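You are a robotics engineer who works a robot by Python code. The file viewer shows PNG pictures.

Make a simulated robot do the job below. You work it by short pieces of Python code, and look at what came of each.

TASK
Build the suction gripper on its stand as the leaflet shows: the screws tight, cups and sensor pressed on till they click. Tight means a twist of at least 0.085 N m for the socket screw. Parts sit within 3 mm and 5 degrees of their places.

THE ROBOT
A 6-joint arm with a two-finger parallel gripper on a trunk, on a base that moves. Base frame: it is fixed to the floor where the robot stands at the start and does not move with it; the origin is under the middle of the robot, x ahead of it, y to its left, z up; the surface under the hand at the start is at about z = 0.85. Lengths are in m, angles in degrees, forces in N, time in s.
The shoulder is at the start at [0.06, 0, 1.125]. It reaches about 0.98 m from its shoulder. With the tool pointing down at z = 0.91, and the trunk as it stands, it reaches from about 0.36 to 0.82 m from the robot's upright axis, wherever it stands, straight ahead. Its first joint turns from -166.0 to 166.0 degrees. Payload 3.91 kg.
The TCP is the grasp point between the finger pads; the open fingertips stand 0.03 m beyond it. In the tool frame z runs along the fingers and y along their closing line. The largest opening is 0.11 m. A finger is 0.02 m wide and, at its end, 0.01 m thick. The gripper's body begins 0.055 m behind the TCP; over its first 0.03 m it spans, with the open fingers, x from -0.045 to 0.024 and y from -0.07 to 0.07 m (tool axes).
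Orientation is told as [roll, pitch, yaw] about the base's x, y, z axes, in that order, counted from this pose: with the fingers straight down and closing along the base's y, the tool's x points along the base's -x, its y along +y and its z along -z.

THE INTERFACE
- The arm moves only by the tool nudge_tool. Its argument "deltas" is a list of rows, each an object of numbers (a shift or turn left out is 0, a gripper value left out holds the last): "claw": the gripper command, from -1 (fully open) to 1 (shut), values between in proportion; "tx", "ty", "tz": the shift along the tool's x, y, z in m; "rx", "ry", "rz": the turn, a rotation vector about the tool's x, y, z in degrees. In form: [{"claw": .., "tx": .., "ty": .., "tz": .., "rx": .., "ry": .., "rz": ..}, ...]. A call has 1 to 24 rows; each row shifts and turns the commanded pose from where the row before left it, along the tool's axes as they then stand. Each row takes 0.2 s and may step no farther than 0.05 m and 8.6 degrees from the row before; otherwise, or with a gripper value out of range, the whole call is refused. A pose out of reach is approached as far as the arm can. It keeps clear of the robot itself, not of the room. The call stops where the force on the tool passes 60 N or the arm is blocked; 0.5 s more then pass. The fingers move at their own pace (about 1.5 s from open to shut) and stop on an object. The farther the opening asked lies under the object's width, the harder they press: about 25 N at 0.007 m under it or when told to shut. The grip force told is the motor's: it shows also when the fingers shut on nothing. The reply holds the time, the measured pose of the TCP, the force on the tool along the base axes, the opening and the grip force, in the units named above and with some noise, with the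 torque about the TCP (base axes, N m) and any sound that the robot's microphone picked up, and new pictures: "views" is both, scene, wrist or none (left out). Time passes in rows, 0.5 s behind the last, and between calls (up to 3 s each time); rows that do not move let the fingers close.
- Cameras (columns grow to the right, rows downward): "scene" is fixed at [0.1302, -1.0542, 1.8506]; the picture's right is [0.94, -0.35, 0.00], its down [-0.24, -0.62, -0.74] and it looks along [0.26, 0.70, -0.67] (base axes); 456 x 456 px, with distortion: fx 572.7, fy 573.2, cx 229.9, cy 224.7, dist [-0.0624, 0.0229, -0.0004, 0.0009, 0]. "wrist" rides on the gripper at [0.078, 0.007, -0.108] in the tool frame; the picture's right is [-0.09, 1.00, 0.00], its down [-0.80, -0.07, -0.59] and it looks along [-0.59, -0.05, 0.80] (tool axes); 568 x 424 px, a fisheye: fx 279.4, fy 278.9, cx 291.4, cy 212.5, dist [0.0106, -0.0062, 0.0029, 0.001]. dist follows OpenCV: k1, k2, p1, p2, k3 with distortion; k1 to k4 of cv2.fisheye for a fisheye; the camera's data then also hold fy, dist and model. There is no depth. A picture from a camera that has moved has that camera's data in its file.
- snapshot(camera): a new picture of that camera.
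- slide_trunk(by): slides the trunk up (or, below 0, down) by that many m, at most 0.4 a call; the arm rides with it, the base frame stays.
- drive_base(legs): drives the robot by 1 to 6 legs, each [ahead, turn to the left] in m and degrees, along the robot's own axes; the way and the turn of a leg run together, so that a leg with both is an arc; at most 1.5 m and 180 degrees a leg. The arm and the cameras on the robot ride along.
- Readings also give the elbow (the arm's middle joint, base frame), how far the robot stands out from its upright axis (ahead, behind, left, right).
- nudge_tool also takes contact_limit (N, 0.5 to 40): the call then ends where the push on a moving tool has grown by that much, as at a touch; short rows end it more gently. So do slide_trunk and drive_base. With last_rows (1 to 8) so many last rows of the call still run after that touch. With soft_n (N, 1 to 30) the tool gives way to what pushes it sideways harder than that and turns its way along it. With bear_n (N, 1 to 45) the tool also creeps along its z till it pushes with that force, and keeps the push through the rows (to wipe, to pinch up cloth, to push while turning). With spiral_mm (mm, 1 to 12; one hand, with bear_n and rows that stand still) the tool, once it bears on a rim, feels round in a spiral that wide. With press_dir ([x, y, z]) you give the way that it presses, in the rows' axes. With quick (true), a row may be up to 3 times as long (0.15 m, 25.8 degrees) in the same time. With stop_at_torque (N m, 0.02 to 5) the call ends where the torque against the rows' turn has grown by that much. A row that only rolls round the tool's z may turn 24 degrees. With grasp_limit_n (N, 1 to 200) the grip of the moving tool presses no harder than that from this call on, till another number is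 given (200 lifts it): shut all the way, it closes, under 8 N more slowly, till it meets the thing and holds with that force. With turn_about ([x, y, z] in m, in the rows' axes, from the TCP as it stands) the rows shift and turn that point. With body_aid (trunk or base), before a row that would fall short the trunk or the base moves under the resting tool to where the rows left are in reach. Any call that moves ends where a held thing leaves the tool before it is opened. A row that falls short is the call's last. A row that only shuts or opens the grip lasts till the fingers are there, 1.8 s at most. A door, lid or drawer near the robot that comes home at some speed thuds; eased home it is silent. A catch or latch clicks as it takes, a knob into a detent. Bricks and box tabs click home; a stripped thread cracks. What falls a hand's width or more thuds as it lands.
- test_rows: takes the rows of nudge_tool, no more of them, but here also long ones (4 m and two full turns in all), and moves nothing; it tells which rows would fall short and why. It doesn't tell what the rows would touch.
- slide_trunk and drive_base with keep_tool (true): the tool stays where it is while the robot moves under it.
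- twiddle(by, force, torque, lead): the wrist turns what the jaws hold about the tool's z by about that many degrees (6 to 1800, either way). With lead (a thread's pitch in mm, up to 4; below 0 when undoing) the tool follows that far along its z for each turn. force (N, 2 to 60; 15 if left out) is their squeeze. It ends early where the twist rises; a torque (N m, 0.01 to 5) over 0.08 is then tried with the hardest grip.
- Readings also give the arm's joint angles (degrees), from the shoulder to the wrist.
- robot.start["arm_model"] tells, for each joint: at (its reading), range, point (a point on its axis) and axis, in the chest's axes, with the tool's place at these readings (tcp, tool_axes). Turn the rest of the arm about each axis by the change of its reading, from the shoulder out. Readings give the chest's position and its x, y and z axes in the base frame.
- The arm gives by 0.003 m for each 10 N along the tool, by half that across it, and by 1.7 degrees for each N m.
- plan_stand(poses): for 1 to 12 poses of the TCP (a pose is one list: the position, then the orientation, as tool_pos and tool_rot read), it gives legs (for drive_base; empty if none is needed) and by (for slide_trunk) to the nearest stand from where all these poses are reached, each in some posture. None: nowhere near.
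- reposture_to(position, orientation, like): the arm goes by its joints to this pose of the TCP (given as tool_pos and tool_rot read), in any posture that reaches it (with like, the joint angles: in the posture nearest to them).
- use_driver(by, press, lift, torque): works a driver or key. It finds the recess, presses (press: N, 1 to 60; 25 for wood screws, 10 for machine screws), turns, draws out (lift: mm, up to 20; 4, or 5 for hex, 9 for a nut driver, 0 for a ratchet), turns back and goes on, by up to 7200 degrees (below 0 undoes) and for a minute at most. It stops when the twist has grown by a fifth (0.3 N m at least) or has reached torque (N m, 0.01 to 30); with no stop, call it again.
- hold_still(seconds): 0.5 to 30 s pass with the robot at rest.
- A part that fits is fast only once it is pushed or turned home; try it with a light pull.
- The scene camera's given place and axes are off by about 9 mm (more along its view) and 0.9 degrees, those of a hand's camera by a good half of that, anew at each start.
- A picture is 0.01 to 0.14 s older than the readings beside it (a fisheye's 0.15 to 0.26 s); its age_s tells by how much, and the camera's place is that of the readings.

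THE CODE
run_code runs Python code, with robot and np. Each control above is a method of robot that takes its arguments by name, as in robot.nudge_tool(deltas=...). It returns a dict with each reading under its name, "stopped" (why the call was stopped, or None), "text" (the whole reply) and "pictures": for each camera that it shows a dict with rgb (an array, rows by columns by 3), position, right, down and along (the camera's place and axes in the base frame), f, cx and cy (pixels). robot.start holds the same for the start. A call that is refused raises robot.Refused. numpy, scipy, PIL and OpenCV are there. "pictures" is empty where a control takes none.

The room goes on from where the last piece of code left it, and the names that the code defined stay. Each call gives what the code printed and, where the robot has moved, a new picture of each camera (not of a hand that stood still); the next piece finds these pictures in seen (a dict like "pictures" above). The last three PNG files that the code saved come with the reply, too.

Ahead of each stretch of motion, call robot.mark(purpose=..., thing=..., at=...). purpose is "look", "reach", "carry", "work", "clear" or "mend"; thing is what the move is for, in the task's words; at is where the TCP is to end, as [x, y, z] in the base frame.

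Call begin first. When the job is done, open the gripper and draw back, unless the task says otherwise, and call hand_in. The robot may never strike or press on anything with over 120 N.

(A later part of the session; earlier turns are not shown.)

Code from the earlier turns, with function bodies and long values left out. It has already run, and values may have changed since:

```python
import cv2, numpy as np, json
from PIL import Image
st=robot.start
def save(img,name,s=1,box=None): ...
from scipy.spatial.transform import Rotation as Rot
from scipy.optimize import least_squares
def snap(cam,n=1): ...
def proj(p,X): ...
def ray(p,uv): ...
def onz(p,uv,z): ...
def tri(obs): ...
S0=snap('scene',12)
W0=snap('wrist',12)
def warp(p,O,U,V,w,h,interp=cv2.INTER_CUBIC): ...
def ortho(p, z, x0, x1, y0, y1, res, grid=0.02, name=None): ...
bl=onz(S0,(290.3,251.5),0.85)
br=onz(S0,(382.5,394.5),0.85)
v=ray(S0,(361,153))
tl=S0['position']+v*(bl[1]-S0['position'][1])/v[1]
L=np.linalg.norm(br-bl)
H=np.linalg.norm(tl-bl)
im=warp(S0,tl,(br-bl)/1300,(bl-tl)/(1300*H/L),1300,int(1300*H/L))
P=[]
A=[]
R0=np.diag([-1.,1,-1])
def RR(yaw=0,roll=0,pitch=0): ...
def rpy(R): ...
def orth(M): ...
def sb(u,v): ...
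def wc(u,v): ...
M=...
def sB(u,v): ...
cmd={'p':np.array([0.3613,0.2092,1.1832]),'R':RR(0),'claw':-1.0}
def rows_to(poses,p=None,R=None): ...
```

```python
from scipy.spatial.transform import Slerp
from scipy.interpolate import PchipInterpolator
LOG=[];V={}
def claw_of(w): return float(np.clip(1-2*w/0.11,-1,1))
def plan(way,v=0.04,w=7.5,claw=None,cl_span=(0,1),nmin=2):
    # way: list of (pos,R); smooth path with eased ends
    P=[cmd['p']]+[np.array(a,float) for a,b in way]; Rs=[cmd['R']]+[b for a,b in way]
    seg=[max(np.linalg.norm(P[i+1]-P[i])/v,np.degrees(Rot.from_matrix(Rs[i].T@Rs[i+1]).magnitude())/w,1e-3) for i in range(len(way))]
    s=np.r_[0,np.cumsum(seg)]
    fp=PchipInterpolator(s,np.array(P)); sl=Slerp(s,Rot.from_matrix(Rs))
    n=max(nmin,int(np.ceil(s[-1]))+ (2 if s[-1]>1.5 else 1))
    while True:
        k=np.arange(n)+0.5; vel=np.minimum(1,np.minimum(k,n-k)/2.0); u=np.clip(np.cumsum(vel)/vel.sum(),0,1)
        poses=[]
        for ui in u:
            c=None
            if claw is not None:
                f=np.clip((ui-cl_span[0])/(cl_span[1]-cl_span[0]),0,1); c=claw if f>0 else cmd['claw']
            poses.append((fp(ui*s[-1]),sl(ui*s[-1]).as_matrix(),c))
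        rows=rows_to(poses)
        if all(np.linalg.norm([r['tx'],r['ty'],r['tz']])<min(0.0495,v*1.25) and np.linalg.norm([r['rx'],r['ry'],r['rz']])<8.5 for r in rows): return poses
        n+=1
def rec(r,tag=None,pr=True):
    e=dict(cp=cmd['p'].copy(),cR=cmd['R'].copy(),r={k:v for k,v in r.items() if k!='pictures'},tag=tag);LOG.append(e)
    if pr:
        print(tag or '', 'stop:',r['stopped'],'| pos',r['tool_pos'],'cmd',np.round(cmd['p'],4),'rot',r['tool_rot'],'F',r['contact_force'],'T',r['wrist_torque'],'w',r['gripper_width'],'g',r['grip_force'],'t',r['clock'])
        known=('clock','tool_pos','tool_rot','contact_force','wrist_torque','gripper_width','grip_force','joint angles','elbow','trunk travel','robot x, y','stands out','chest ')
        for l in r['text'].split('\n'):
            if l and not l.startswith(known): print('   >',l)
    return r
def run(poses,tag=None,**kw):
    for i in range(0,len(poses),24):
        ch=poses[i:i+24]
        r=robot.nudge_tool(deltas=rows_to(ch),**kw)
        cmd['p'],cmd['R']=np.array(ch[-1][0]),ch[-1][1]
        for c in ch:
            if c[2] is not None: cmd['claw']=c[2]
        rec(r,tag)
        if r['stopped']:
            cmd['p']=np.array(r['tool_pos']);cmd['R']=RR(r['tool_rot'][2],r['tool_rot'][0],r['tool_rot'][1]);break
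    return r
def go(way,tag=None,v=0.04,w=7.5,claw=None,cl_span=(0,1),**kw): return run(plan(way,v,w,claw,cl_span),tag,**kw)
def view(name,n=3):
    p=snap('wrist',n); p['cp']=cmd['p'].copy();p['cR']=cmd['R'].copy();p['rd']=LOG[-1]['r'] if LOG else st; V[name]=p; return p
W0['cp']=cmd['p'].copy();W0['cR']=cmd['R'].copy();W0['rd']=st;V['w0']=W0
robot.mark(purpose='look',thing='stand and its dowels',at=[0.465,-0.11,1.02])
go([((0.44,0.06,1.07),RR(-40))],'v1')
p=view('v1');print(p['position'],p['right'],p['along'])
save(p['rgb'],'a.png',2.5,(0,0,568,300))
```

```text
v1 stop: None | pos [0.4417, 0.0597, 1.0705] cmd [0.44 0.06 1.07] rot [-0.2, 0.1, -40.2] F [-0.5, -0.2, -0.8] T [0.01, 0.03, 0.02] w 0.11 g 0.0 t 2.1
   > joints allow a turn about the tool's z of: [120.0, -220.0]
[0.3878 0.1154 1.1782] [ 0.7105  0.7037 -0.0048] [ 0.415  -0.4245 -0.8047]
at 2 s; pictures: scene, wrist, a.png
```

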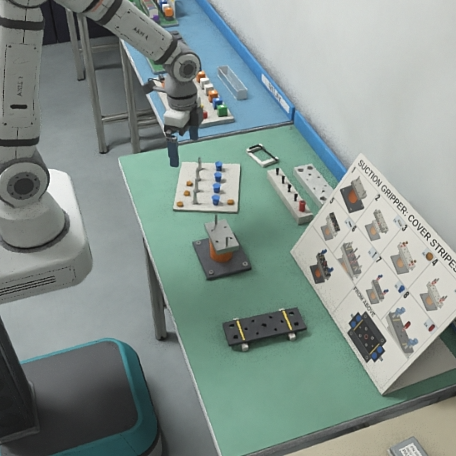

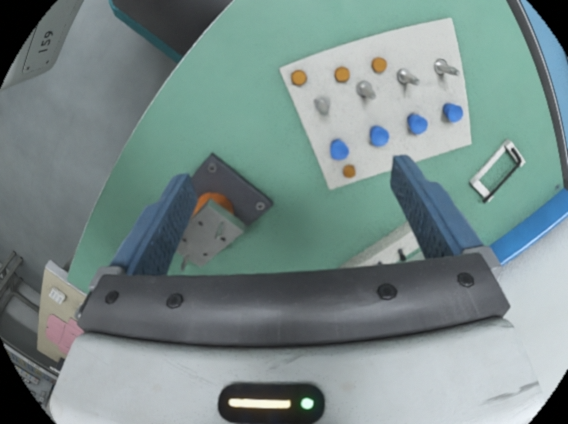

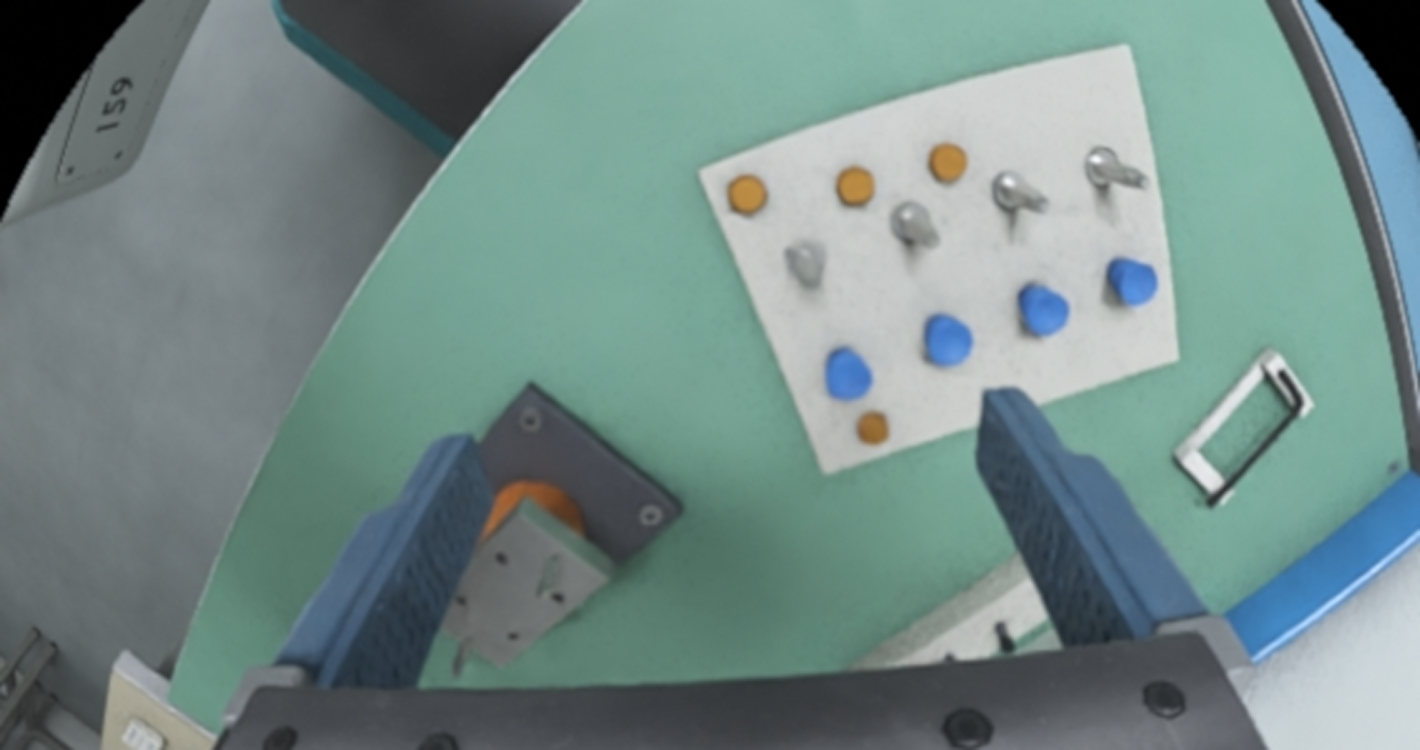

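```python
go([((0.465,-0.11,1.015),RR(-90))],'v2')
p=view('v2');print(p['position'],p['right'],p['along'])
save(p['rgb'],'a.png',2.5,(0,0,568,300))
save(p['rgb'],'b.png',7,(200,80,380,270))
```

```text
v2 stop: None | pos [0.4665, -0.1115, 1.0154] cmd [ 0.465 -0.11   1.015] rot [-0.2, 0.2, -89.9] F [-0.3, -0.1, -0.4] T [-0.03, 0.02, 0.04] w 0.11 g 0.0 t 4.3
   > joints allow a turn about the tool's z of: [90.0, -240.0]
[ 0.4737 -0.0319  1.1256] [ 0.9963 -0.0858 -0.003 ] [-0.0532 -0.59   -0.8057]
at 4 s; pictures: scene, wrist, a.png, b.png
```

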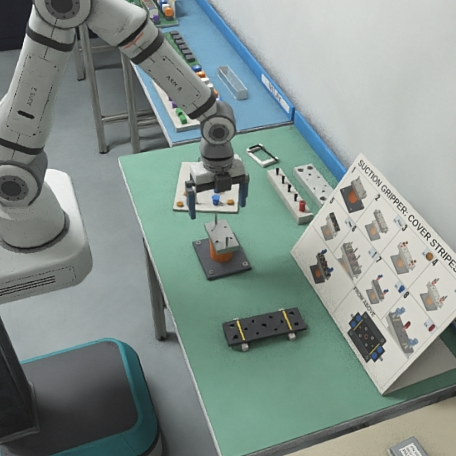

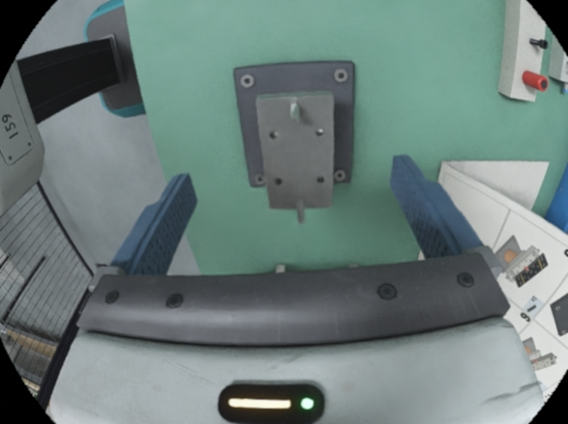

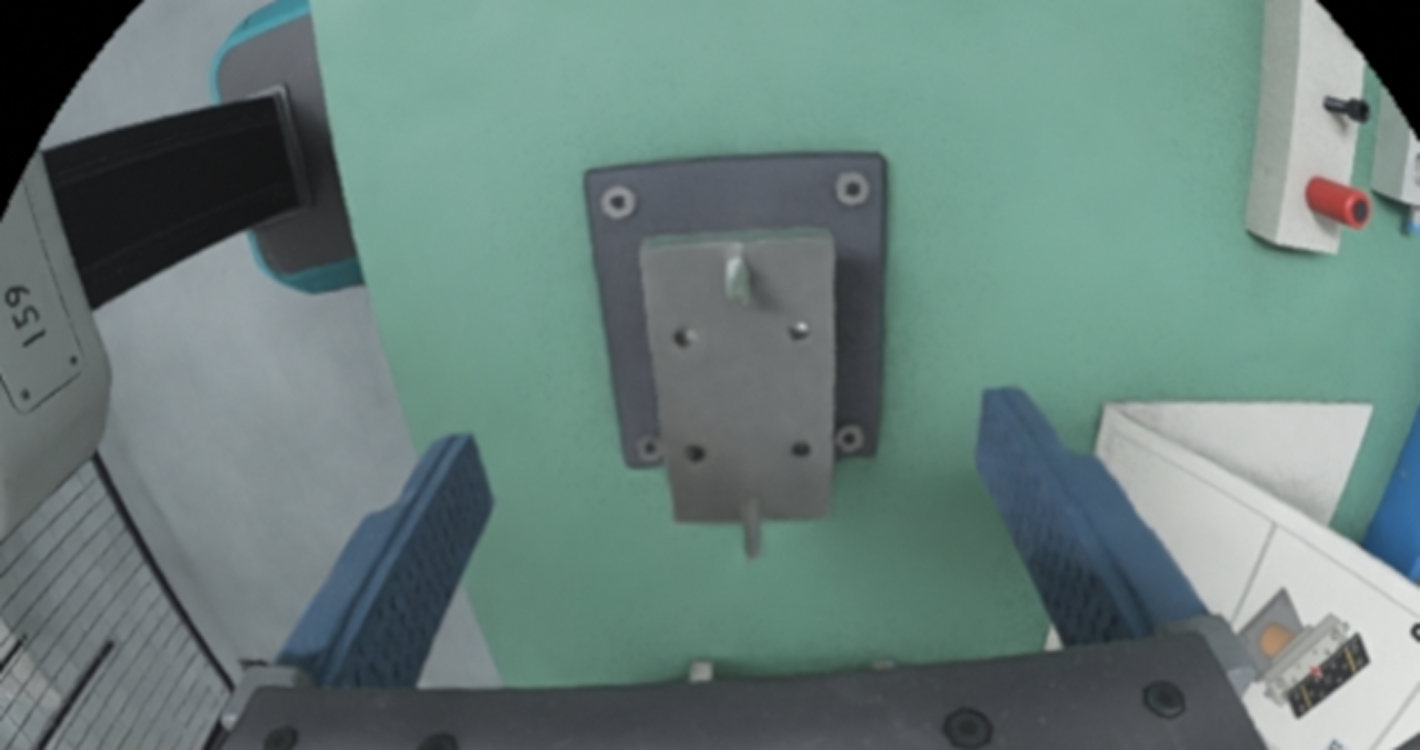

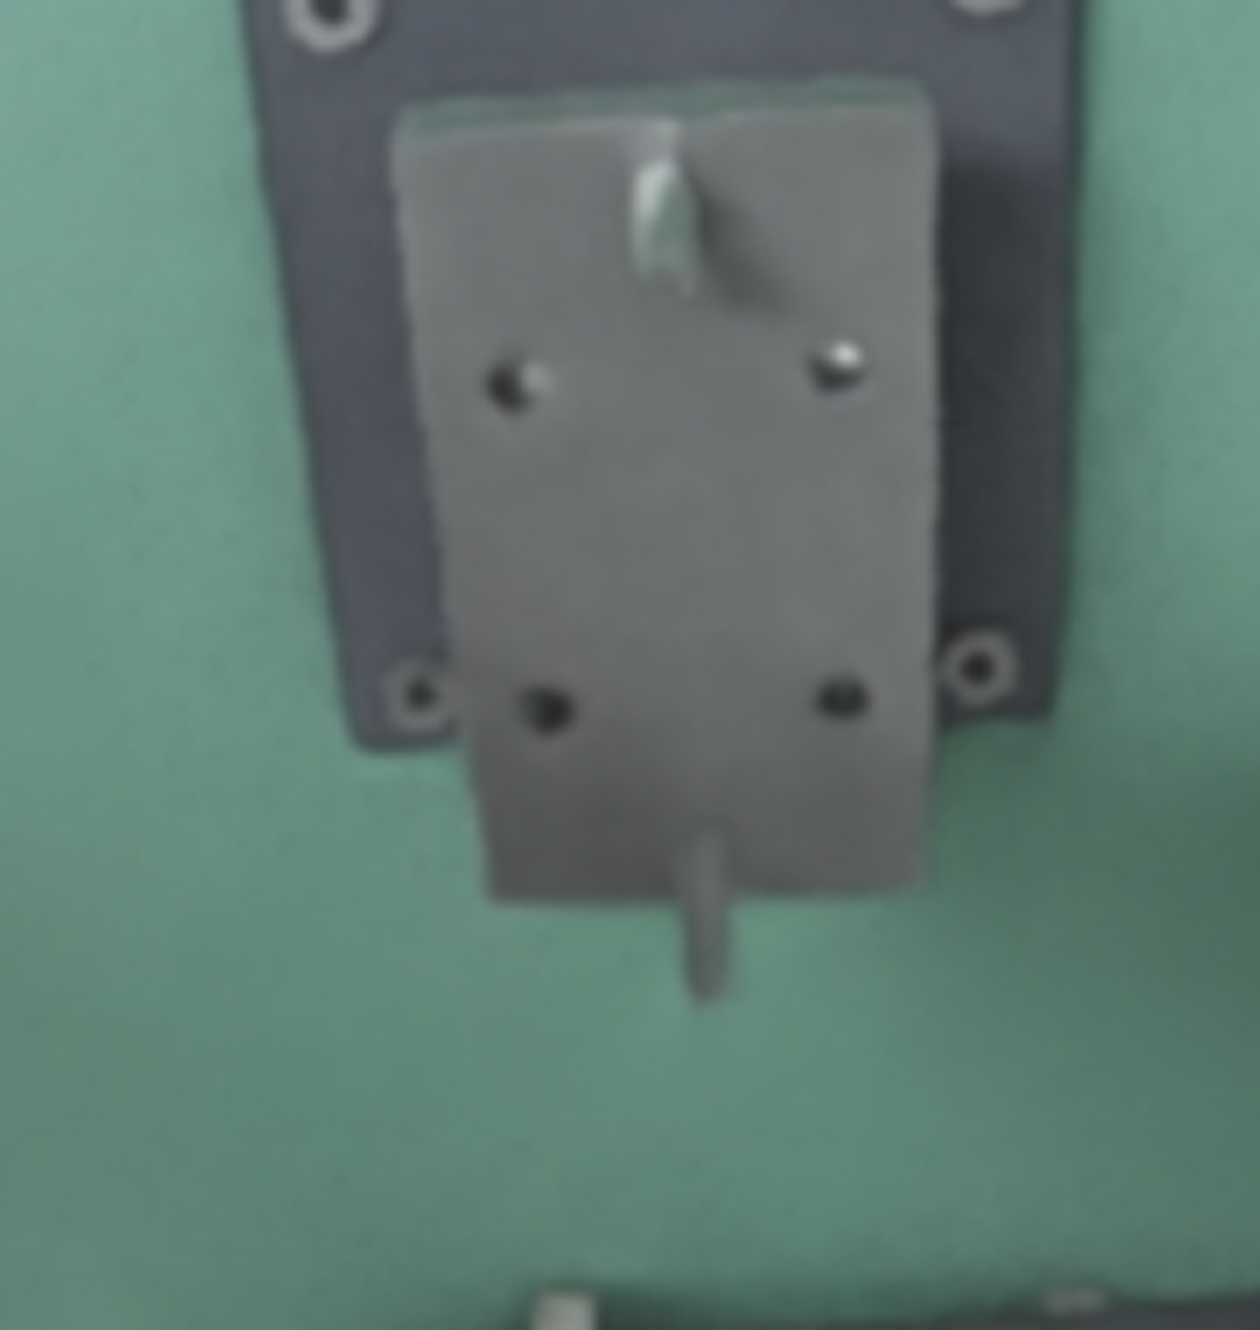

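```python
robot.mark(purpose='reach',thing='body (leaflet step 2)',at=[0.80,0.04,0.89])
go([((0.56,-0.04,1.02),RR(-90)),((0.66,0.02,1.01),RR(-90))],'v3')
p=view('v3');print(p['position'],p['right'],p['along'])
save(p['rgb'],'a.png',2.5,(0,0,568,300))
```

```text
v3 stop: None | pos [0.6613, 0.0182, 1.0085] cmd [0.66 0.02 1.01] rot [-0.3, 0.0, -89.8] F [-0.7, -0.7, 0.5] T [-0.02, 0.0, 0.05] w 0.11 g 0.0 t 6.4
   > joints allow a turn about the tool's z of: [80.0, -260.0]
[0.6676 0.0953 1.1179] [ 0.9965 -0.0836 -0.0057] [-0.0544 -0.5926 -0.8036]
at 6 s; pictures: scene, wrist, a.png
```

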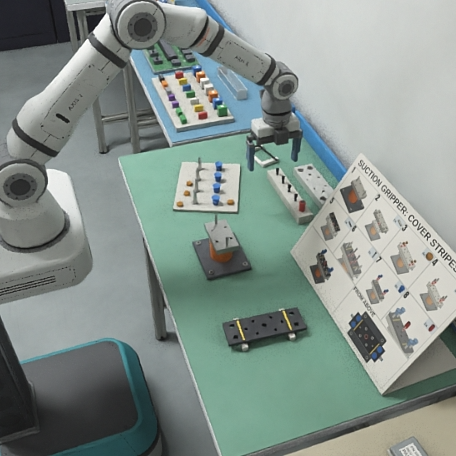

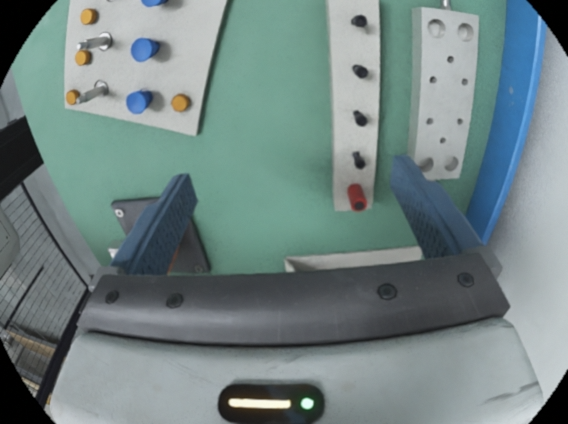

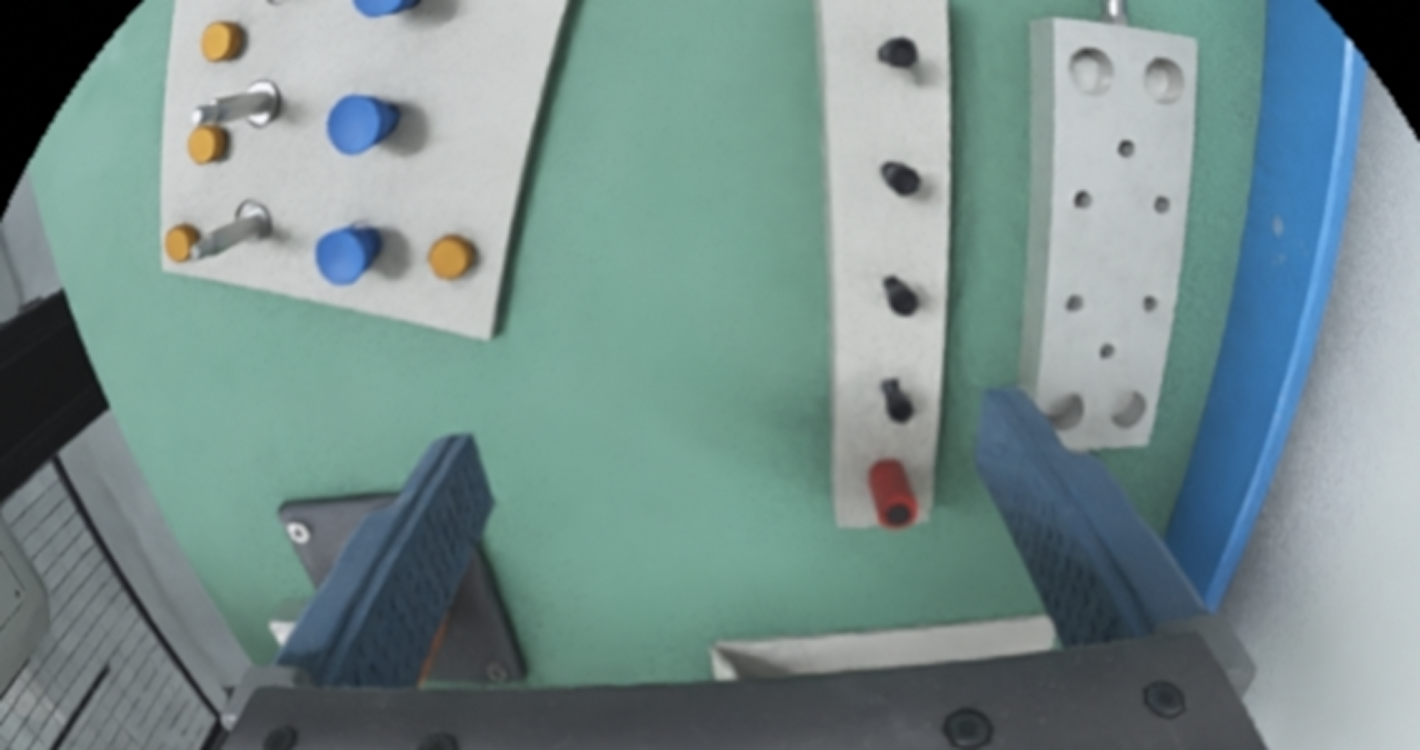

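```python
print(seen['wrist']['position'],seen['wrist']['along'],seen['wrist']['age_s'])
p=snap('wrist');print(p['position'],p['along'],p['age_s'],p['r'].keys())
Rc0=np.array([W0['right'],W0['down'],W0['along']]).T
CM=orth(R0.T@Rc0)  # nominal camera axes in the tool frame
print(CM.T)
def camR(p): return orth(np.array([p['right'],p['down'],p['along']]).T)
for k,p in V.items():
    Rt=camR(p)@CM.T
    print(k,rpy(Rt),p['rd']['tool_rot'],Rt.T@(p['position']-np.array(p['rd']['tool_pos'])),Rt.T@(p['position']-p['cp']), p['rd']['chest position'],p['rd']['robot x, y, heading'],p['rd']['joint angles'])
am=st['arm_model']
def fk(q,chest=(0.0003,0.0003,1.1243)):
    T=np.eye(4)
    for i in range(7):
        a=np.array(am['axis'][i]); 
        if np.linalg.norm(a)<.5: continue
        Ri=Rot.from_rotvec(a/np.linalg.norm(a)*np.radians(q[i]-am['at'][i])).as_matrix();pt=np.array(am['point'][i])
        Ti=np.eye(4);Ti[:3,:3]=Ri;Ti[:3,3]=pt-Ri@pt;T=T@Ti
    return T[:3,:3]@np.array(am['tcp'])+T[:3,3]+np.array(chest),T[:3,:3]@R0
for k,p in V.items():
    a,b=fk(p['rd']['joint angles'],p['rd']['chest position']);print(k,a,rpy(b),p['position']-b@np.array([0.078,0.007,-0.1085]))
```

```text
[0.6676 0.0953 1.1179] [-0.0544 -0.5926 -0.8036] 0.195
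[0.6676 0.0953 1.1179] [-0.0544 -0.5926 -0.8036] 0.195 dict_keys(['stopped', 'text', 'taken', 'pictures'])
[[-0.0875  0.9962  0.0004]
 [-0.8003 -0.0701 -0.5955]
 [-0.5932 -0.0524  0.8034]]
w0 [0. 0. 0.] [0.0, 0.0, 0.1] [ 0.0787  0.0063 -0.1098] [ 0.078  0.007 -0.109] [0.0003, 0.0003, 1.1243] [-0.003, -0.0006, 0.3] [-34.8, -2.4, 0.0, 119.9, 0.0, 62.5, 34.8]
v1 [ -0.2438   0.1547 -40.2557] [-0.2, 0.1, -40.2] [ 0.0774  0.0072 -0.1075] [ 0.0759  0.0081 -0.108 ] [0.0004, 0.0004, 1.1243] [-0.003, -0.0006, 0.3] [-8.9, 9.2, 0.0, 126.4, -0.1, 44.6, 49.2]
v2 [ -0.1298   0.2373 -89.9048] [-0.2, 0.2, -89.9] [ 0.08    0.0071 -0.1099] [ 0.0785  0.0086 -0.1103] [0.0005, 0.0002, 1.1244] [-0.003, -0.0006, 0.3] [15.3, 19.0, 0.0, 123.5, 0.1, 37.8, 74.5]
v3 [ -0.3062   0.0582 -89.7765] [-0.3, 0.0, -89.8] [ 0.0772  0.006  -0.1094] [ 0.0754  0.0073 -0.1079] [0.0004, 0.0003, 1.1244] [-0.003, -0.0006, 0.3] [-1.8, 39.7, 0.0, 87.7, 0.0, 52.8, 91.6]
w0 [0.3613 0.2095 1.1834] [0. 0. 0.] [0.3613 0.2092 1.1837]
v1 [0.4422 0.06   1.0704] [ -0.1957   0.0779 -40.2288] [0.4425 0.0595 1.0696]
v2 [ 0.4657 -0.1104  1.015 ] [ -0.2692   0.1402 -89.8795] [ 0.4664 -0.1097  1.0169]
v3 [0.6608 0.0192 1.0086] [ -0.1951  -0.003  -89.8   ] [0.6605 0.0173 1.0094]
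at 6 s; pictures: none, as the robot has not moved
```

```python
def z25(u,v): return ((u+.5)/2.5-.5,(v+.5)/2.5-.5)
def refine(img,uv,kind,rad):
    f=img.astype(np.float32); uv=np.array(uv,float)
    if kind=='none': return uv
    if kind=='dark': m=-f.mean(2)
    elif kind=='light': m=f.mean(2)
    elif kind=='orange': m=(f[...,0]-f[...,2])/(f.mean(2)+20)
    elif kind=='blue': m=(f[...,2]-f[...,0])/(f.mean(2)+20)
    for it in range(6):
        g=np.arange(-rad*1.3,rad*1.3+.01,0.25);xx,yy=np.meshgrid(g,g);rr=np.hypot(xx,yy)
        a=cv2.remap(m,(xx+uv[0]).astype(np.float32),(yy+uv[1]).astype(np.float32),cv2.INTER_CUBIC)
        bg=np.median(a[(rr>rad)&(rr<rad*1.3)]);pk=np.percentile(a[rr<rad],92)
        w=np.clip(((a-bg)/(pk-bg)-0.3)/0.4,0,1)*(rr<rad)
        uv=uv+np.array([(w*xx).sum(),(w*yy).sum()])/w.sum()
    return uv
OBS=[]
def add(vw,name,uv,kind='none',rad=4,sig=0.3):
    q=refine(V[vw]['rgb'],uv,kind,rad)
    if np.linalg.norm(q-uv)>1.5: print('moved',vw,name,uv,q)
    OBS[:]=[o for o in OBS if not(o[0]==vw and o[1]==name)]
    OBS.append((vw,name,q,sig))
V['s']=S0
for n,uv in dict(f0=(656,124),f1=(731,166),f2=(805,189),f3=(645,323)).items(): add('w0',n,wc(*uv),'orange',8)
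for n,uv in dict(b0=(415,166),b1=(291,191),b2=(456,286)).items(): add('w0',n,wc(*uv),'light',4.5)
for n,uv in dict(h0=(290,269),h1=(309,316),h2=(338,261)).items(): add('w0',n,wc(*uv),'dark',3,0.5)
for n,uv in dict(f0=(747,194),f1=(855,186),f2=(948,162),f3=(873,428)).items(): add('v1',n,z25(*uv),'orange',11)
for n,uv in dict(b0=(530,420),b2=(651,515)).items(): add('v1',n,z25(*uv),'light',6)
for n,uv in dict(h2=(501,557),h3=(558,597),h0=(461,601),h1=(513,636)).items(): add('v1',n,z25(*uv),'dark',3.5,0.6)
for n,uv in dict(b0=(618,201),b2=(852,188),b1=(649,447),b3=(849,438)).items(): add('v2',n,z25(*uv),'dark',3.5)
def z7(u,v): return ((u+.5)/7-.5+200,(v+.5)/7-.5+80)
for n,uv in dict(h2=(518,384),h3=(838,365),h0=(547,709),h1=(842,697)).items(): add('v2',n,z7(*uv))
add('v2','sens',z25(1360,210),sig=0.5);add('v3','sens',z25(898,513),sig=0.5)
for n,uv in dict(f2=(222,41),f1=(207,144),f3=(452,257)).items(): add('v3',n,z25(*uv),'orange',12)
add('v3','f0',z25(182,243),sig=0.6)
add('v3','b0',z25(298,532),sig=0.5);add('v3','b3',z25(497,672),sig=0.5)
for n,uv in dict(dA=(1126,148),k2=(1082,200),k3=(1161,204),k0=(1074,302),k1=(1150,303),dB=(1107,351)).items(): add('v3',n,z25(*uv),'dark',5.5,0.4)
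for n,uv in dict(f0=(149,370),f1=(185,316),f2=(198,266),f3=(402,360)).items(): add('s',n,sb(*uv),'orange',5)
for n,uv in dict(b0=(241,563),b1=(306,709),b3=(476,668)).items(): add('s',n,sb(*uv),'light',4)
for n,uv in dict(h0=(335,557),h1=(405,541),h2=(311,501),h3=(377,485)).items(): add('s',n,sb(*uv),'none',3,0.5)
for n,uv in dict(dA=(748,395),k2=(720,445),k3=(838,421),k0=(792,537),k1=(905,507),dB=(882,560),sens=(675,665)).items(): add('s',n,sB(*uv),'none',3,0.5)
CP=np.array([0.078,0.007,-0.1088])
def tool_est(p):
    rd=p['rd'];a,b=fk(rd['joint angles'],(0.0004,0.0003,rd['chest position'][2] if abs(rd['chest position'][2]-1.1243)>4e-4 else 1.1243))
    Rt=camR(p)@CM.T; Rr=RR(rd['tool_rot'][2],rd['tool_rot'][0],rd['tool_rot'][1])
    Rm=orth(b+Rt+Rr)
    return 0.5*a+0.25*np.array(rd['tool_pos'])+0.25*(p['position']-Rm@CP),Rm
CAL={'dp':np.zeros(3),'dr':np.zeros(3)}
def mkcam(p,tp,tR,dp=None,dr=None):
    dp=CAL['dp'] if dp is None else dp; dr=CAL['dr'] if dr is None else dr
    q=dict(p);Rc=tR@Rot.from_rotvec(dr).as_matrix()@CM
    q['position']=tp+tR@(CP+dp);q['right'],q['down'],q['along']=Rc.T;q['tp']=tp;q['tR']=tR
    return q
LM={};C={};EXTRA=[]
def BA(pr=True):
    vs=[v for v in V if v!='s' and any(o[0]==v for o in OBS)]
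    te={v:tool_est(V[v]) for v in vs}
    names=sorted({o[1] for o in OBS})
    def cams(x):
        c={}
        for i,v in enumerate(vs):
            d=x[12+6*i:18+6*i]; c[v]=mkcam(V[v],te[v][0]+d[:3],Rot.from_rotvec(d[3:]).as_matrix()@te[v][1],x[:3],x[3:6])
        q=dict(S0);q['position']=S0['position']+x[6:9];q['right'],q['down'],q['along']=(Rot.from_rotvec(x[9:12]).as_matrix()@camR(S0)).T;c['s']=q
        return c
    n0=12+6*len(vs);x0=np.zeros(n0+3*len(names));x0[:3]=CAL['dp'];x0[3:6]=CAL['dr'];c=cams(x0)
    for j,n in enumerate(names):
        ob=[(c[o[0]],o[2]) for o in OBS if o[1]==n]
        x0[n0+3*j:n0+3*j+3]=LM[n] if n in LM else (tri(ob)[0] if len(ob)>1 else onz(ob[0][0],ob[0][1],0.88))
    byv={v:[o for o in OBS if o[0]==v] for v in vs+['s']}
    idx={v:[names.index(o[1]) for o in byv[v]] for v in byv}
    uvs={v:np.array([o[2] for o in byv[v]]) for v in byv};sg={v:np.array([o[3] for o in byv[v]])[:,None] for v in byv}
    def res(x):
        c=cams(x);X=x[n0:].reshape(-1,3)
        r=[((proj(c[v],X[idx[v]])-uvs[v])/sg[v]).ravel() for v in byv]
        r+=[x[:3]/0.004,x[3:6]/0.008,x[6:9]/0.01,x[9:12]/0.012,(x[12:n0].reshape(-1,6)/np.array([5e-4]*3+[1e-3]*3)).ravel(),(x[n0:]-x0[n0:])/0.05]
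        L=dict(zip(names,X))
        for f in EXTRA: r.append(np.atleast_1d(f(L,x[:3],x[3:6])))
        return np.concatenate(r)
    s=least_squares(res,x0,x_scale=1e-3,loss='soft_l1',f_scale=2.0);x=s.x
    CAL['dp'],CAL['dr']=x[:3],x[3:6];C.update(cams(x));LM.update(dict(zip(names,x[n0:].reshape(-1,3))))
    cov=np.linalg.inv(s.jac.T@s.jac);sd=np.sqrt(np.diag(cov))
    if pr:
        print('cost',s.cost,'n',len(OBS),'dp',x[:3]*1e3,'+-',sd[:3]*1e3,'dr',np.degrees(x[3:6]),'+-',np.degrees(sd[3:6]),'scene',x[6:9],np.degrees(x[9:12]))
        for i,v in enumerate(vs): print(v,np.round(x[12+6*i:15+6*i]*1e3,2),np.round(np.degrees(x[15+6*i:18+6*i]),2),'tp',C[v]['tp'],'cmd err',np.round((C[v]['tp']-V[v]['cp'])*1e3,1))
        for j,n in enumerate(names): print(n,LM[n],np.round(sd[n0+3*j:n0+3*j+3]*1e3,1),[(o[0],np.round(proj(C[o[0]],LM[n])-o[2],1).tolist()) for o in OBS if o[1]==n and np.abs(proj(C[o[0]],LM[n])-o[2]).max()>0.6])
def same_z(ns,s=2e-4):
    def f(L,a,b):
        z=np.array([L[n][2] for n in ns if n in L]);return (z-z.mean())/s
    return f
EXTRA+= [same_z(['f0','f1','f2','f3']),same_z(['b0','b1','b2','b3']),same_z(['h0','h1','h2','h3']),same_z(['dA','dB','k0','k1','k2','k3'])]
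BA()
```

```text
moved w0 b1 (96.66666666666667, 153.33333333333334) [ 89.278  160.3863]
moved v1 b0 (211.7, 167.7) [211.8535 166.1787]
moved v1 h0 (184.1, 240.1) [182.7142 238.9759]
moved s b0 (197.8, 242.2) [192.4162 236.7249]
cost 166.39310757330426 n 60 dp [ 0.7711 -0.2733 -0.7043] +- [1.1885 1.2923 3.6423] dr [-0.0587 -0.6233  0.1485] +- [0.1524 0.1607 0.1734] scene [-0.0016 -0.0059 -0.0026] [-0.3123 -0.9769  0.4426]
w0 [-0.1  -0.06  0.15] [ 0.01 -0.01 -0.05] tp [0.3614 0.2095 1.1833] cmd err [0.1 0.3 0.1]
v1 [ 0.22  0.04 -0.65] [0.01 0.   0.03] tp [0.4423 0.0598 1.0695] cmd err [ 2.3 -0.2 -0.5]
v2 [-0.12  0.06  0.47] [-0.    0.03  0.05] tp [ 0.4659 -0.1104  1.0159] cmd err [ 0.9 -0.4  0.9]
v3 [ 0.01 -0.02 -0.01] [-0.   -0.01 -0.03] tp [0.6608 0.0185 1.0086] cmd err [ 0.8 -1.5 -1.4]
b0 [ 0.4275 -0.0719  0.8669] [0.7 0.8 3.8] [('v1', [-0.0, 0.6]), ('v3', [-0.7, -1.0]), ('s', [5.1, 4.9])]
b1 [ 0.4254 -0.1781  0.867 ] [0.8 0.9 3.8] [('w0', [6.6, -6.9])]
b2 [ 0.5131 -0.0746  0.8669] [0.8 0.9 3.8] []
b3 [ 0.5105 -0.1805  0.8669] [0.9 1.  3.8] []
dA [0.8067 0.0757 0.879 ] [1.6 1.5 4.1] []
dB [ 0.8086 -0.0057  0.879 ] [1.6 1.6 4.1] []
f0 [0.4278 0.0841 0.8669] [0.9 0.8 3.8] []
f1 [0.4579 0.1212 0.8669] [1.  0.8 3.8] []
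f2 [0.4768 0.1601 0.867 ] [1.  0.9 3.8] []
f3 [0.5571 0.0468 0.867 ] [1.  0.9 3.8] []
h0 [ 0.4511 -0.1463  0.9291] [0.8 0.9 3.7] [('w0', [-0.6, -0.1]), ('v1', [1.0, -0.0])]
h1 [ 0.4856 -0.1475  0.9291] [0.9 1.  3.7] [('v1', [-0.1, -0.7])]
h2 [ 0.4526 -0.1058  0.9291] [0.8 0.9 3.7] [('v1', [0.7, -0.5])]
h3 [ 0.4866 -0.1064  0.9291] [0.9 0.9 3.7] [('v1', [0.1, -0.8])]
k0 [0.7907 0.0142 0.879 ] [1.5 1.6 4.1] []
k1 [0.8256 0.0151 0.879 ] [1.7 1.6 4.1] []
k2 [0.7897 0.055  0.879 ] [1.5 1.5 4.1] []
k3 [0.8249 0.0558 0.879 ] [1.7 1.6 4.1] []
sens [ 0.7175 -0.058   0.9084] [1.3 1.4 3.8] []
at 6 s; pictures: none, as the robot has not moved
```

```python
add('w0','b1',wc(291,191),sig=0.5);add('s','b0',sb(241,563),sig=0.4);add('v1','b0',z25(530,420),sig=0.4);add('v1','h0',z25(461,601),sig=0.7)
def toolcam(dp=None,dr=None): return mkcam(W0,np.zeros(3),np.eye(3),dp,dr)
tc=toolcam()
def overlay(p,pts,box,s,name,lines=(),col=(255,0,0),gain=1.0):
    im=p['rgb'][box[1]:box[3],box[0]:box[2]]
    im=cv2.resize(np.clip(im*float(gain),0,255).astype(np.uint8),None,fx=s,fy=s,interpolation=cv2.INTER_CUBIC)
    f=lambda X:(proj(p,X)-np.array(box[:2])+.5)*s-.5
    for X in pts:
        u=f(X); cv2.drawMarker(im,(int(round(u[0])),int(round(u[1]))),col,cv2.MARKER_CROSS,9,1)
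    for l in lines:
        cv2.polylines(im,[np.round(f(np.array(l))*16).astype(np.int32)],False,col,1,cv2.LINE_AA,4)
    if name: Image.fromarray(im).save(name)
    return im
pts=[(x,y,z) for x in(-.01,.01) for y in(-.065,-.055,.055,.065) for z in (0.03,0)]
for X in pts: print(X,proj(tc,X))
tc['rgb']=V['v3']['rgb']
a=overlay(tc,pts,(110,150,210,280),7,None,gain=1.5);b=overlay(tc,pts,(380,140,480,270),7,None,gain=1.5)
Image.fromarray(np.hstack([a,b])).save('a.png')
```

```text
(-0.01, -0.065, 0.03) [190.3518 198.8634]
(-0.01, -0.065, 0) [175.4648 229.8083]
(-0.01, -0.055, 0.03) [204.8782 197.489 ]
(-0.01, -0.055, 0) [191.6952 228.7987]
(-0.01, 0.055, 0.03) [383.9243 183.8274]
(-0.01, 0.055, 0) [398.9886 214.0107]
(-0.01, 0.065, 0.03) [399.2792 182.9385]
(-0.01, 0.065, 0) [416.3569 212.6114]
(0.01, -0.065, 0.03) [181.202  171.3704]
(0.01, -0.065, 0) [163.0484 200.0508]
(0.01, -0.055, 0.03) [196.401  169.4391]
(0.01, -0.055, 0) [180.128  198.3126]
(0.01, 0.055, 0.03) [386.7861 153.9915]
(0.01, 0.055, 0) [404.3561 181.0539]
(0.01, 0.065, 0.03) [403.0221 153.4205]
(0.01, 0.065, 0) [422.9217 180.0877]
at 6 s; pictures: a.png
```

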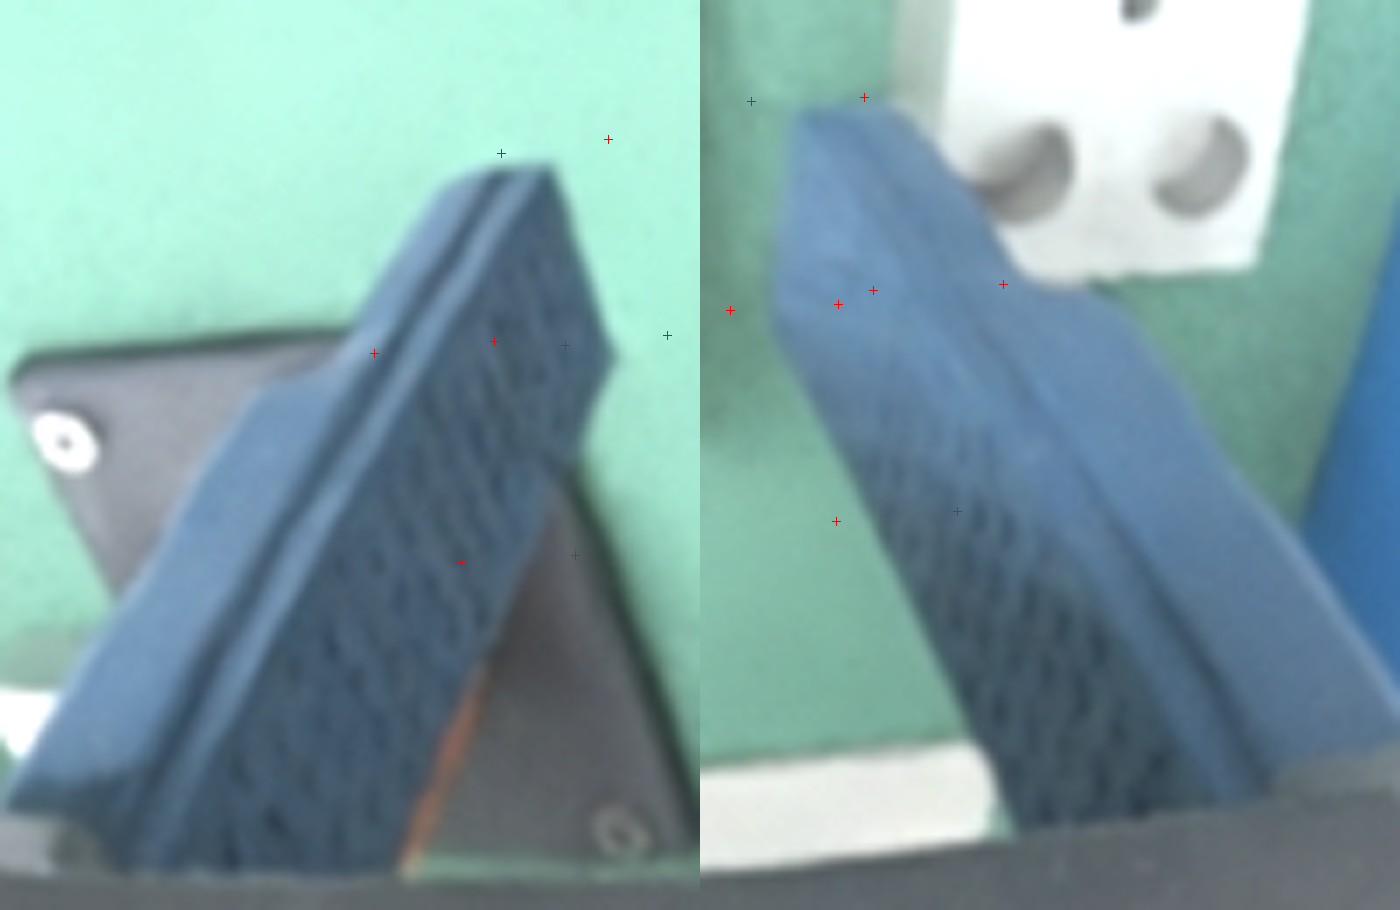

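```python
FT=np.array([(0.01,-0.055,0.03),(-0.01,-0.055,0.03),(0.01,0.055,0.03),(-0.01,0.055,0.03)])
FU=np.array([(188.4,173.0),(197.4,200.4),(393.8,155.5),(390.2,185.3)])
def fing(L,dp,dr): return ((proj(toolcam(dp,dr),FT)-FU)/0.8).ravel()
EXTRA.append(fing)
BA()
print(fing(None,CAL['dp'],CAL['dr'])*.8)
tc=toolcam();tc['rgb']=V['v3']['rgb']
a=overlay(tc,pts,(110,150,210,280),7,None,gain=1.5);b=overlay(tc,pts,(380,140,480,270),7,None,gain=1.5)
Image.fromarray(np.hstack([a,b])).save('a.png')
```

```text
cost 28.14705839598269 n 60 dp [-4.2869  1.3725  9.6365] +- [0.543  0.4802 0.6596] dr [ 0.3215 -0.3307  0.5801] +- [0.1162 0.1341 0.1337] scene [ 0.0021 -0.0015 -0.006 ] [-0.4418 -0.3146 -0.008 ]
w0 [-0.12 -0.49  0.27] [-0.04 -0.   -0.04] tp [0.3614 0.2091 1.1834] cmd err [ 0.1 -0.1  0.2]
v1 [-0.41  0.29 -0.08] [0.01 0.01 0.  ] tp [0.4417 0.06   1.0701] cmd err [1.7 0.  0.1]
v2 [ 0.35  0.72 -0.04] [0.02 0.01 0.05] tp [ 0.4664 -0.1097  1.0154] cmd err [1.4 0.3 0.4]
v3 [ 0.17 -0.46 -0.11] [-0.03 -0.03 -0.02] tp [0.661  0.018  1.0085] cmd err [ 1.  -2.  -1.5]
b0 [ 0.4282 -0.0748  0.858 ] [0.5 0.6 1.2] []
b1 [ 0.4251 -0.179   0.858 ] [0.6 0.8 1.2] []
b2 [ 0.513  -0.0774  0.8579] [0.5 0.7 1.2] []
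b3 [ 0.5095 -0.1821  0.8579] [0.6 0.8 1.2] []
dA [0.8069 0.0703 0.8673] [1.3 1.  1.7] []
dB [ 0.808  -0.011   0.8673] [1.3 1.2 1.7] []
f0 [0.429  0.0817 0.8586] [0.6 0.5 1. ] []
f1 [0.4591 0.1184 0.8587] [0.7 0.5 1. ] []
f2 [0.4781 0.1569 0.8587] [0.7 0.6 1. ] []
f3 [0.5574 0.0437 0.8586] [0.6 0.6 1. ] []
h0 [ 0.4515 -0.1476  0.9209] [0.5 0.8 1.1] [('v1', [-0.1, -0.7])]
h1 [ 0.4853 -0.149   0.9209] [0.5 0.8 1.1] []
h2 [ 0.4531 -0.1078  0.9209] [0.5 0.7 1.1] [('v1', [0.7, 0.1])]
h3 [ 0.4867 -0.1086  0.9209] [0.5 0.7 1.1] []
k0 [0.7904 0.0089 0.8673] [1.2 1.1 1.7] []
k1 [0.8251 0.0097 0.8673] [1.4 1.2 1.7] []
k2 [0.7897 0.0497 0.8673] [1.2 1.  1.7] []
k3 [0.8248 0.0503 0.8673] [1.4 1.1 1.7] []
sens [ 0.7168 -0.0628  0.8972] [0.8 1.  1.2] []
[ 0.5126 -0.7647  1.2031  1.5407 -0.9074 -0.6249 -0.5097  1.6283]
at 6 s; pictures: a.png
```

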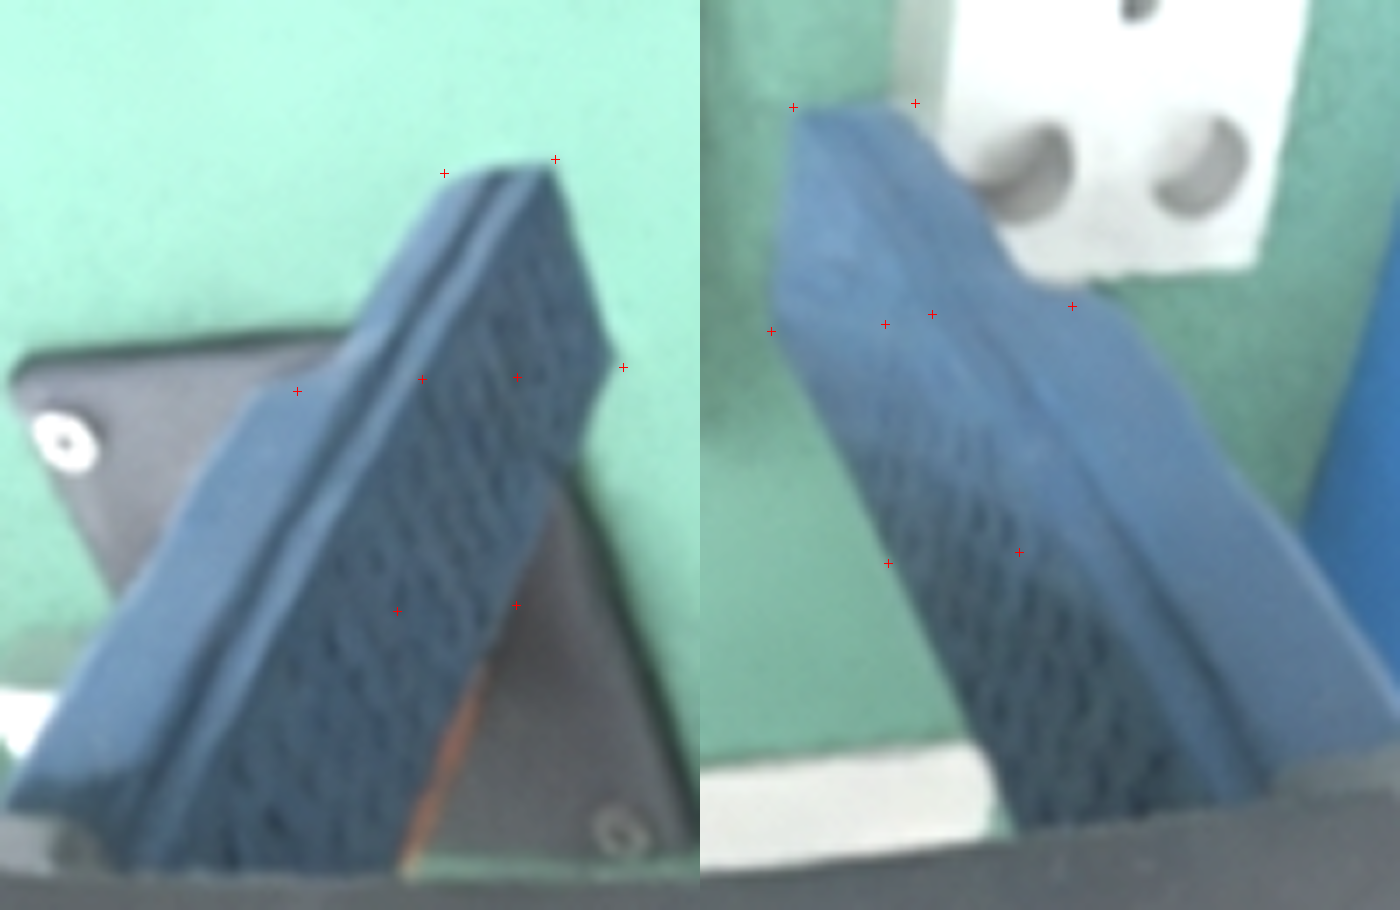

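```python
EXTRA.remove(fing)
zf=lambda L,dp,dr:(dp[2]-0.009)/1e-4
EXTRA.append(zf);BA()
for uv in FU:
    tc=toolcam();print(onz(tc,uv,0.03))
EXTRA.remove(zf)
```

```text
cost 16.513403893372544 n 60 dp [-0.8068  0.9598  8.996 ] +- [1.1312 1.2445 0.1   ] dr [ 0.1939 -0.5004  0.2369] +- [0.1429 0.1513 0.171 ] scene [ 0.0037 -0.0027 -0.003 ] [-0.5193 -0.4603  0.2755]
w0 [-0.02 -0.05  0.32] [-0.02 -0.01 -0.02] tp [0.3615 0.2095 1.1835] cmd err [0.2 0.3 0.3]
v1 [ 0.07  0.1  -0.32] [ 0.01 -0.01  0.  ] tp [0.4422 0.0598 1.0698] cmd err [ 2.2 -0.2 -0.2]
v2 [0.06 0.04 0.07] [0.   0.01 0.04] tp [ 0.4661 -0.1104  1.0155] cmd err [ 1.1 -0.4  0.5]
v3 [-0.12 -0.09 -0.06] [-0.01 -0.01 -0.02] tp [0.6607 0.0184 1.0086] cmd err [ 0.7 -1.6 -1.4]
b0 [ 0.4281 -0.0732  0.858 ] [0.7 0.7 1.1] [('v3', [-0.1, -0.6])]
b1 [ 0.4256 -0.1778  0.8581] [0.8 0.9 1.1] []
b2 [ 0.5132 -0.0754  0.858 ] [0.8 0.9 1.1] []
b3 [ 0.5103 -0.1806  0.858 ] [0.9 1.  1.1] []
dA [0.8072 0.0743 0.8677] [1.6 1.5 1.6] []
dB [ 0.8088 -0.0073  0.8678] [1.6 1.6 1.6] []
f0 [0.4281 0.0835 0.8583] [0.9 0.7 1. ] []
f1 [0.4581 0.1205 0.8583] [0.9 0.8 1. ] []
f2 [0.477  0.1592 0.8584] [1.  0.9 1. ] []
f3 [0.5571 0.046  0.8583] [0.9 0.9 1. ] []
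h0 [ 0.4518 -0.1461  0.921 ] [0.8 0.9 1.1] [('v1', [-0.1, -0.7])]
h1 [ 0.4858 -0.1473  0.921 ] [0.9 1.  1.1] []
h2 [ 0.4532 -0.1061  0.9209] [0.8 0.8 1.1] [('v1', [0.8, 0.0])]
h3 [ 0.4869 -0.1067  0.921 ] [0.9 0.9 1.1] []
k0 [0.791  0.0126 0.8677] [1.5 1.5 1.6] []
k1 [0.8259 0.0135 0.8677] [1.7 1.6 1.6] []
k2 [0.79   0.0536 0.8678] [1.5 1.5 1.6] []
k3 [0.8253 0.0543 0.8677] [1.7 1.6 1.6] []
sens [ 0.7175 -0.0595  0.8978] [1.3 1.4 1.1] []
[ 0.0119 -0.0555  0.03  ]
[-0.0066 -0.0554  0.03  ]
[0.0125 0.0561 0.03  ]
[-0.0062  0.0559  0.03  ]
at 6 s; pictures: none, as the robot has not moved
```

```python
def fing(L,dp,dr):
    FT2=FT.copy();FT2[:,0]*=0.94;FT2[:,1]*=1.01
    return ((proj(toolcam(dp,dr),FT2)-FU)/2.0).ravel()
EXTRA.append(fing);BA(False);print(CAL,LM['dA'],LM['dB'])
c=C['v3']
for uv in [(1262,100),(1170,520),(1243,250)]: print('rail foot',onz(c,z25(*uv),0.85))
xr=onz(c,z25(1243,250),0.85)[0]
def onx(p,uv,x):
    v=ray(p,uv); return p['position']+v*(x-p['position'][0])/v[0]
for uv in [(1345,60),(1305,300),(1210,600)]: 
    X=onx(c,z25(*uv),xr);print('rail top',X)
for uv in [(1358,60),(1322,300)]: print('wall',onz(c,z25(*uv),X[2]))
for uv in [(1052,18),(1198,40),(1148,446)]: print('body top',onz(c,z25(*uv),0.868))
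print('body foot',onz(c,z25(1031,20),0.85),'rack',onz(c,z25(950,200),0.875),onz(c,z25(828,200),0.875))
ortho(c,0.868,0.68,0.92,-0.1,0.15,0.00025,0.02,'a.png');
```

```text
{'dp': array([-0.0024,  0.001 ,  0.0069]), 'dr': array([ 0.0042, -0.0072,  0.0068])} [0.807  0.0725 0.87  ] [ 0.8084 -0.009   0.87  ]
rail foot [0.8865 0.1009 0.85  ]
rail foot [ 0.881  -0.1132  0.85  ]
rail foot [0.8859 0.0329 0.85  ]
rail top [0.8859 0.1229 0.899 ]
rail top [0.8859 0.0267 0.896 ]
rail top [ 0.8859 -0.1281  0.8974]
wall [0.8947 0.1249 0.8974]
wall [0.8945 0.028  0.8974]
body top [0.7774 0.1173 0.868 ]
body top [0.8382 0.1184 0.868 ]
body top [ 0.8409 -0.0559  0.868 ]
body foot [0.777  0.1173 0.85  ] rack [0.7378 0.0506 0.875 ] [0.696  0.0514 0.875 ]
at 6 s; pictures: a.png
```

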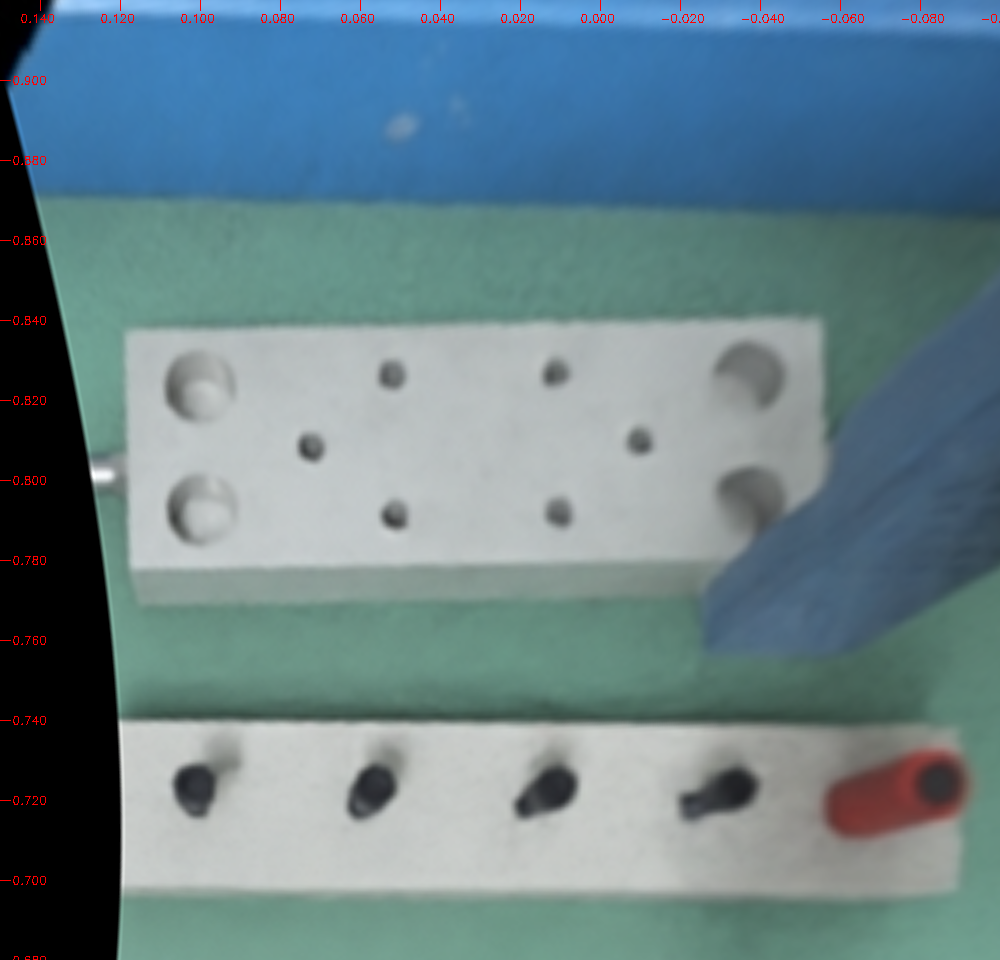

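```python
go([((0.76,0.03,0.985),RR(-89)),((0.806,0.033,0.945),RR(-89))],'v4',claw=claw_of(0.08))
p=view('v4');print(tool_est(p)[0],p['rd']['joint angles'])
c=mkcam(p,*tool_est(p))
overlay(c,[LM[n] for n in ('dA','dB','k0','k1','k2','k3','sens')],(100,0,480,290),3.5,'a.png');
```

```text
v4 stop: None | pos [0.8058, 0.0328, 0.9434] cmd [0.806 0.033 0.945] rot [0.1, -0.1, -89.2] F [-0.4, 1.2, 0.0] T [0.0, 0.02, -0.01] w 0.0801 g 0.0 t 8.3
   > joints allow a turn about the tool's z of: [80.0, -260.0]
[0.806  0.0332 0.9443] [-2.6, 68.1, 0.0, 41.6, -0.2, 70.2, 92.0]
at 8 s; pictures: scene, wrist, a.png
```

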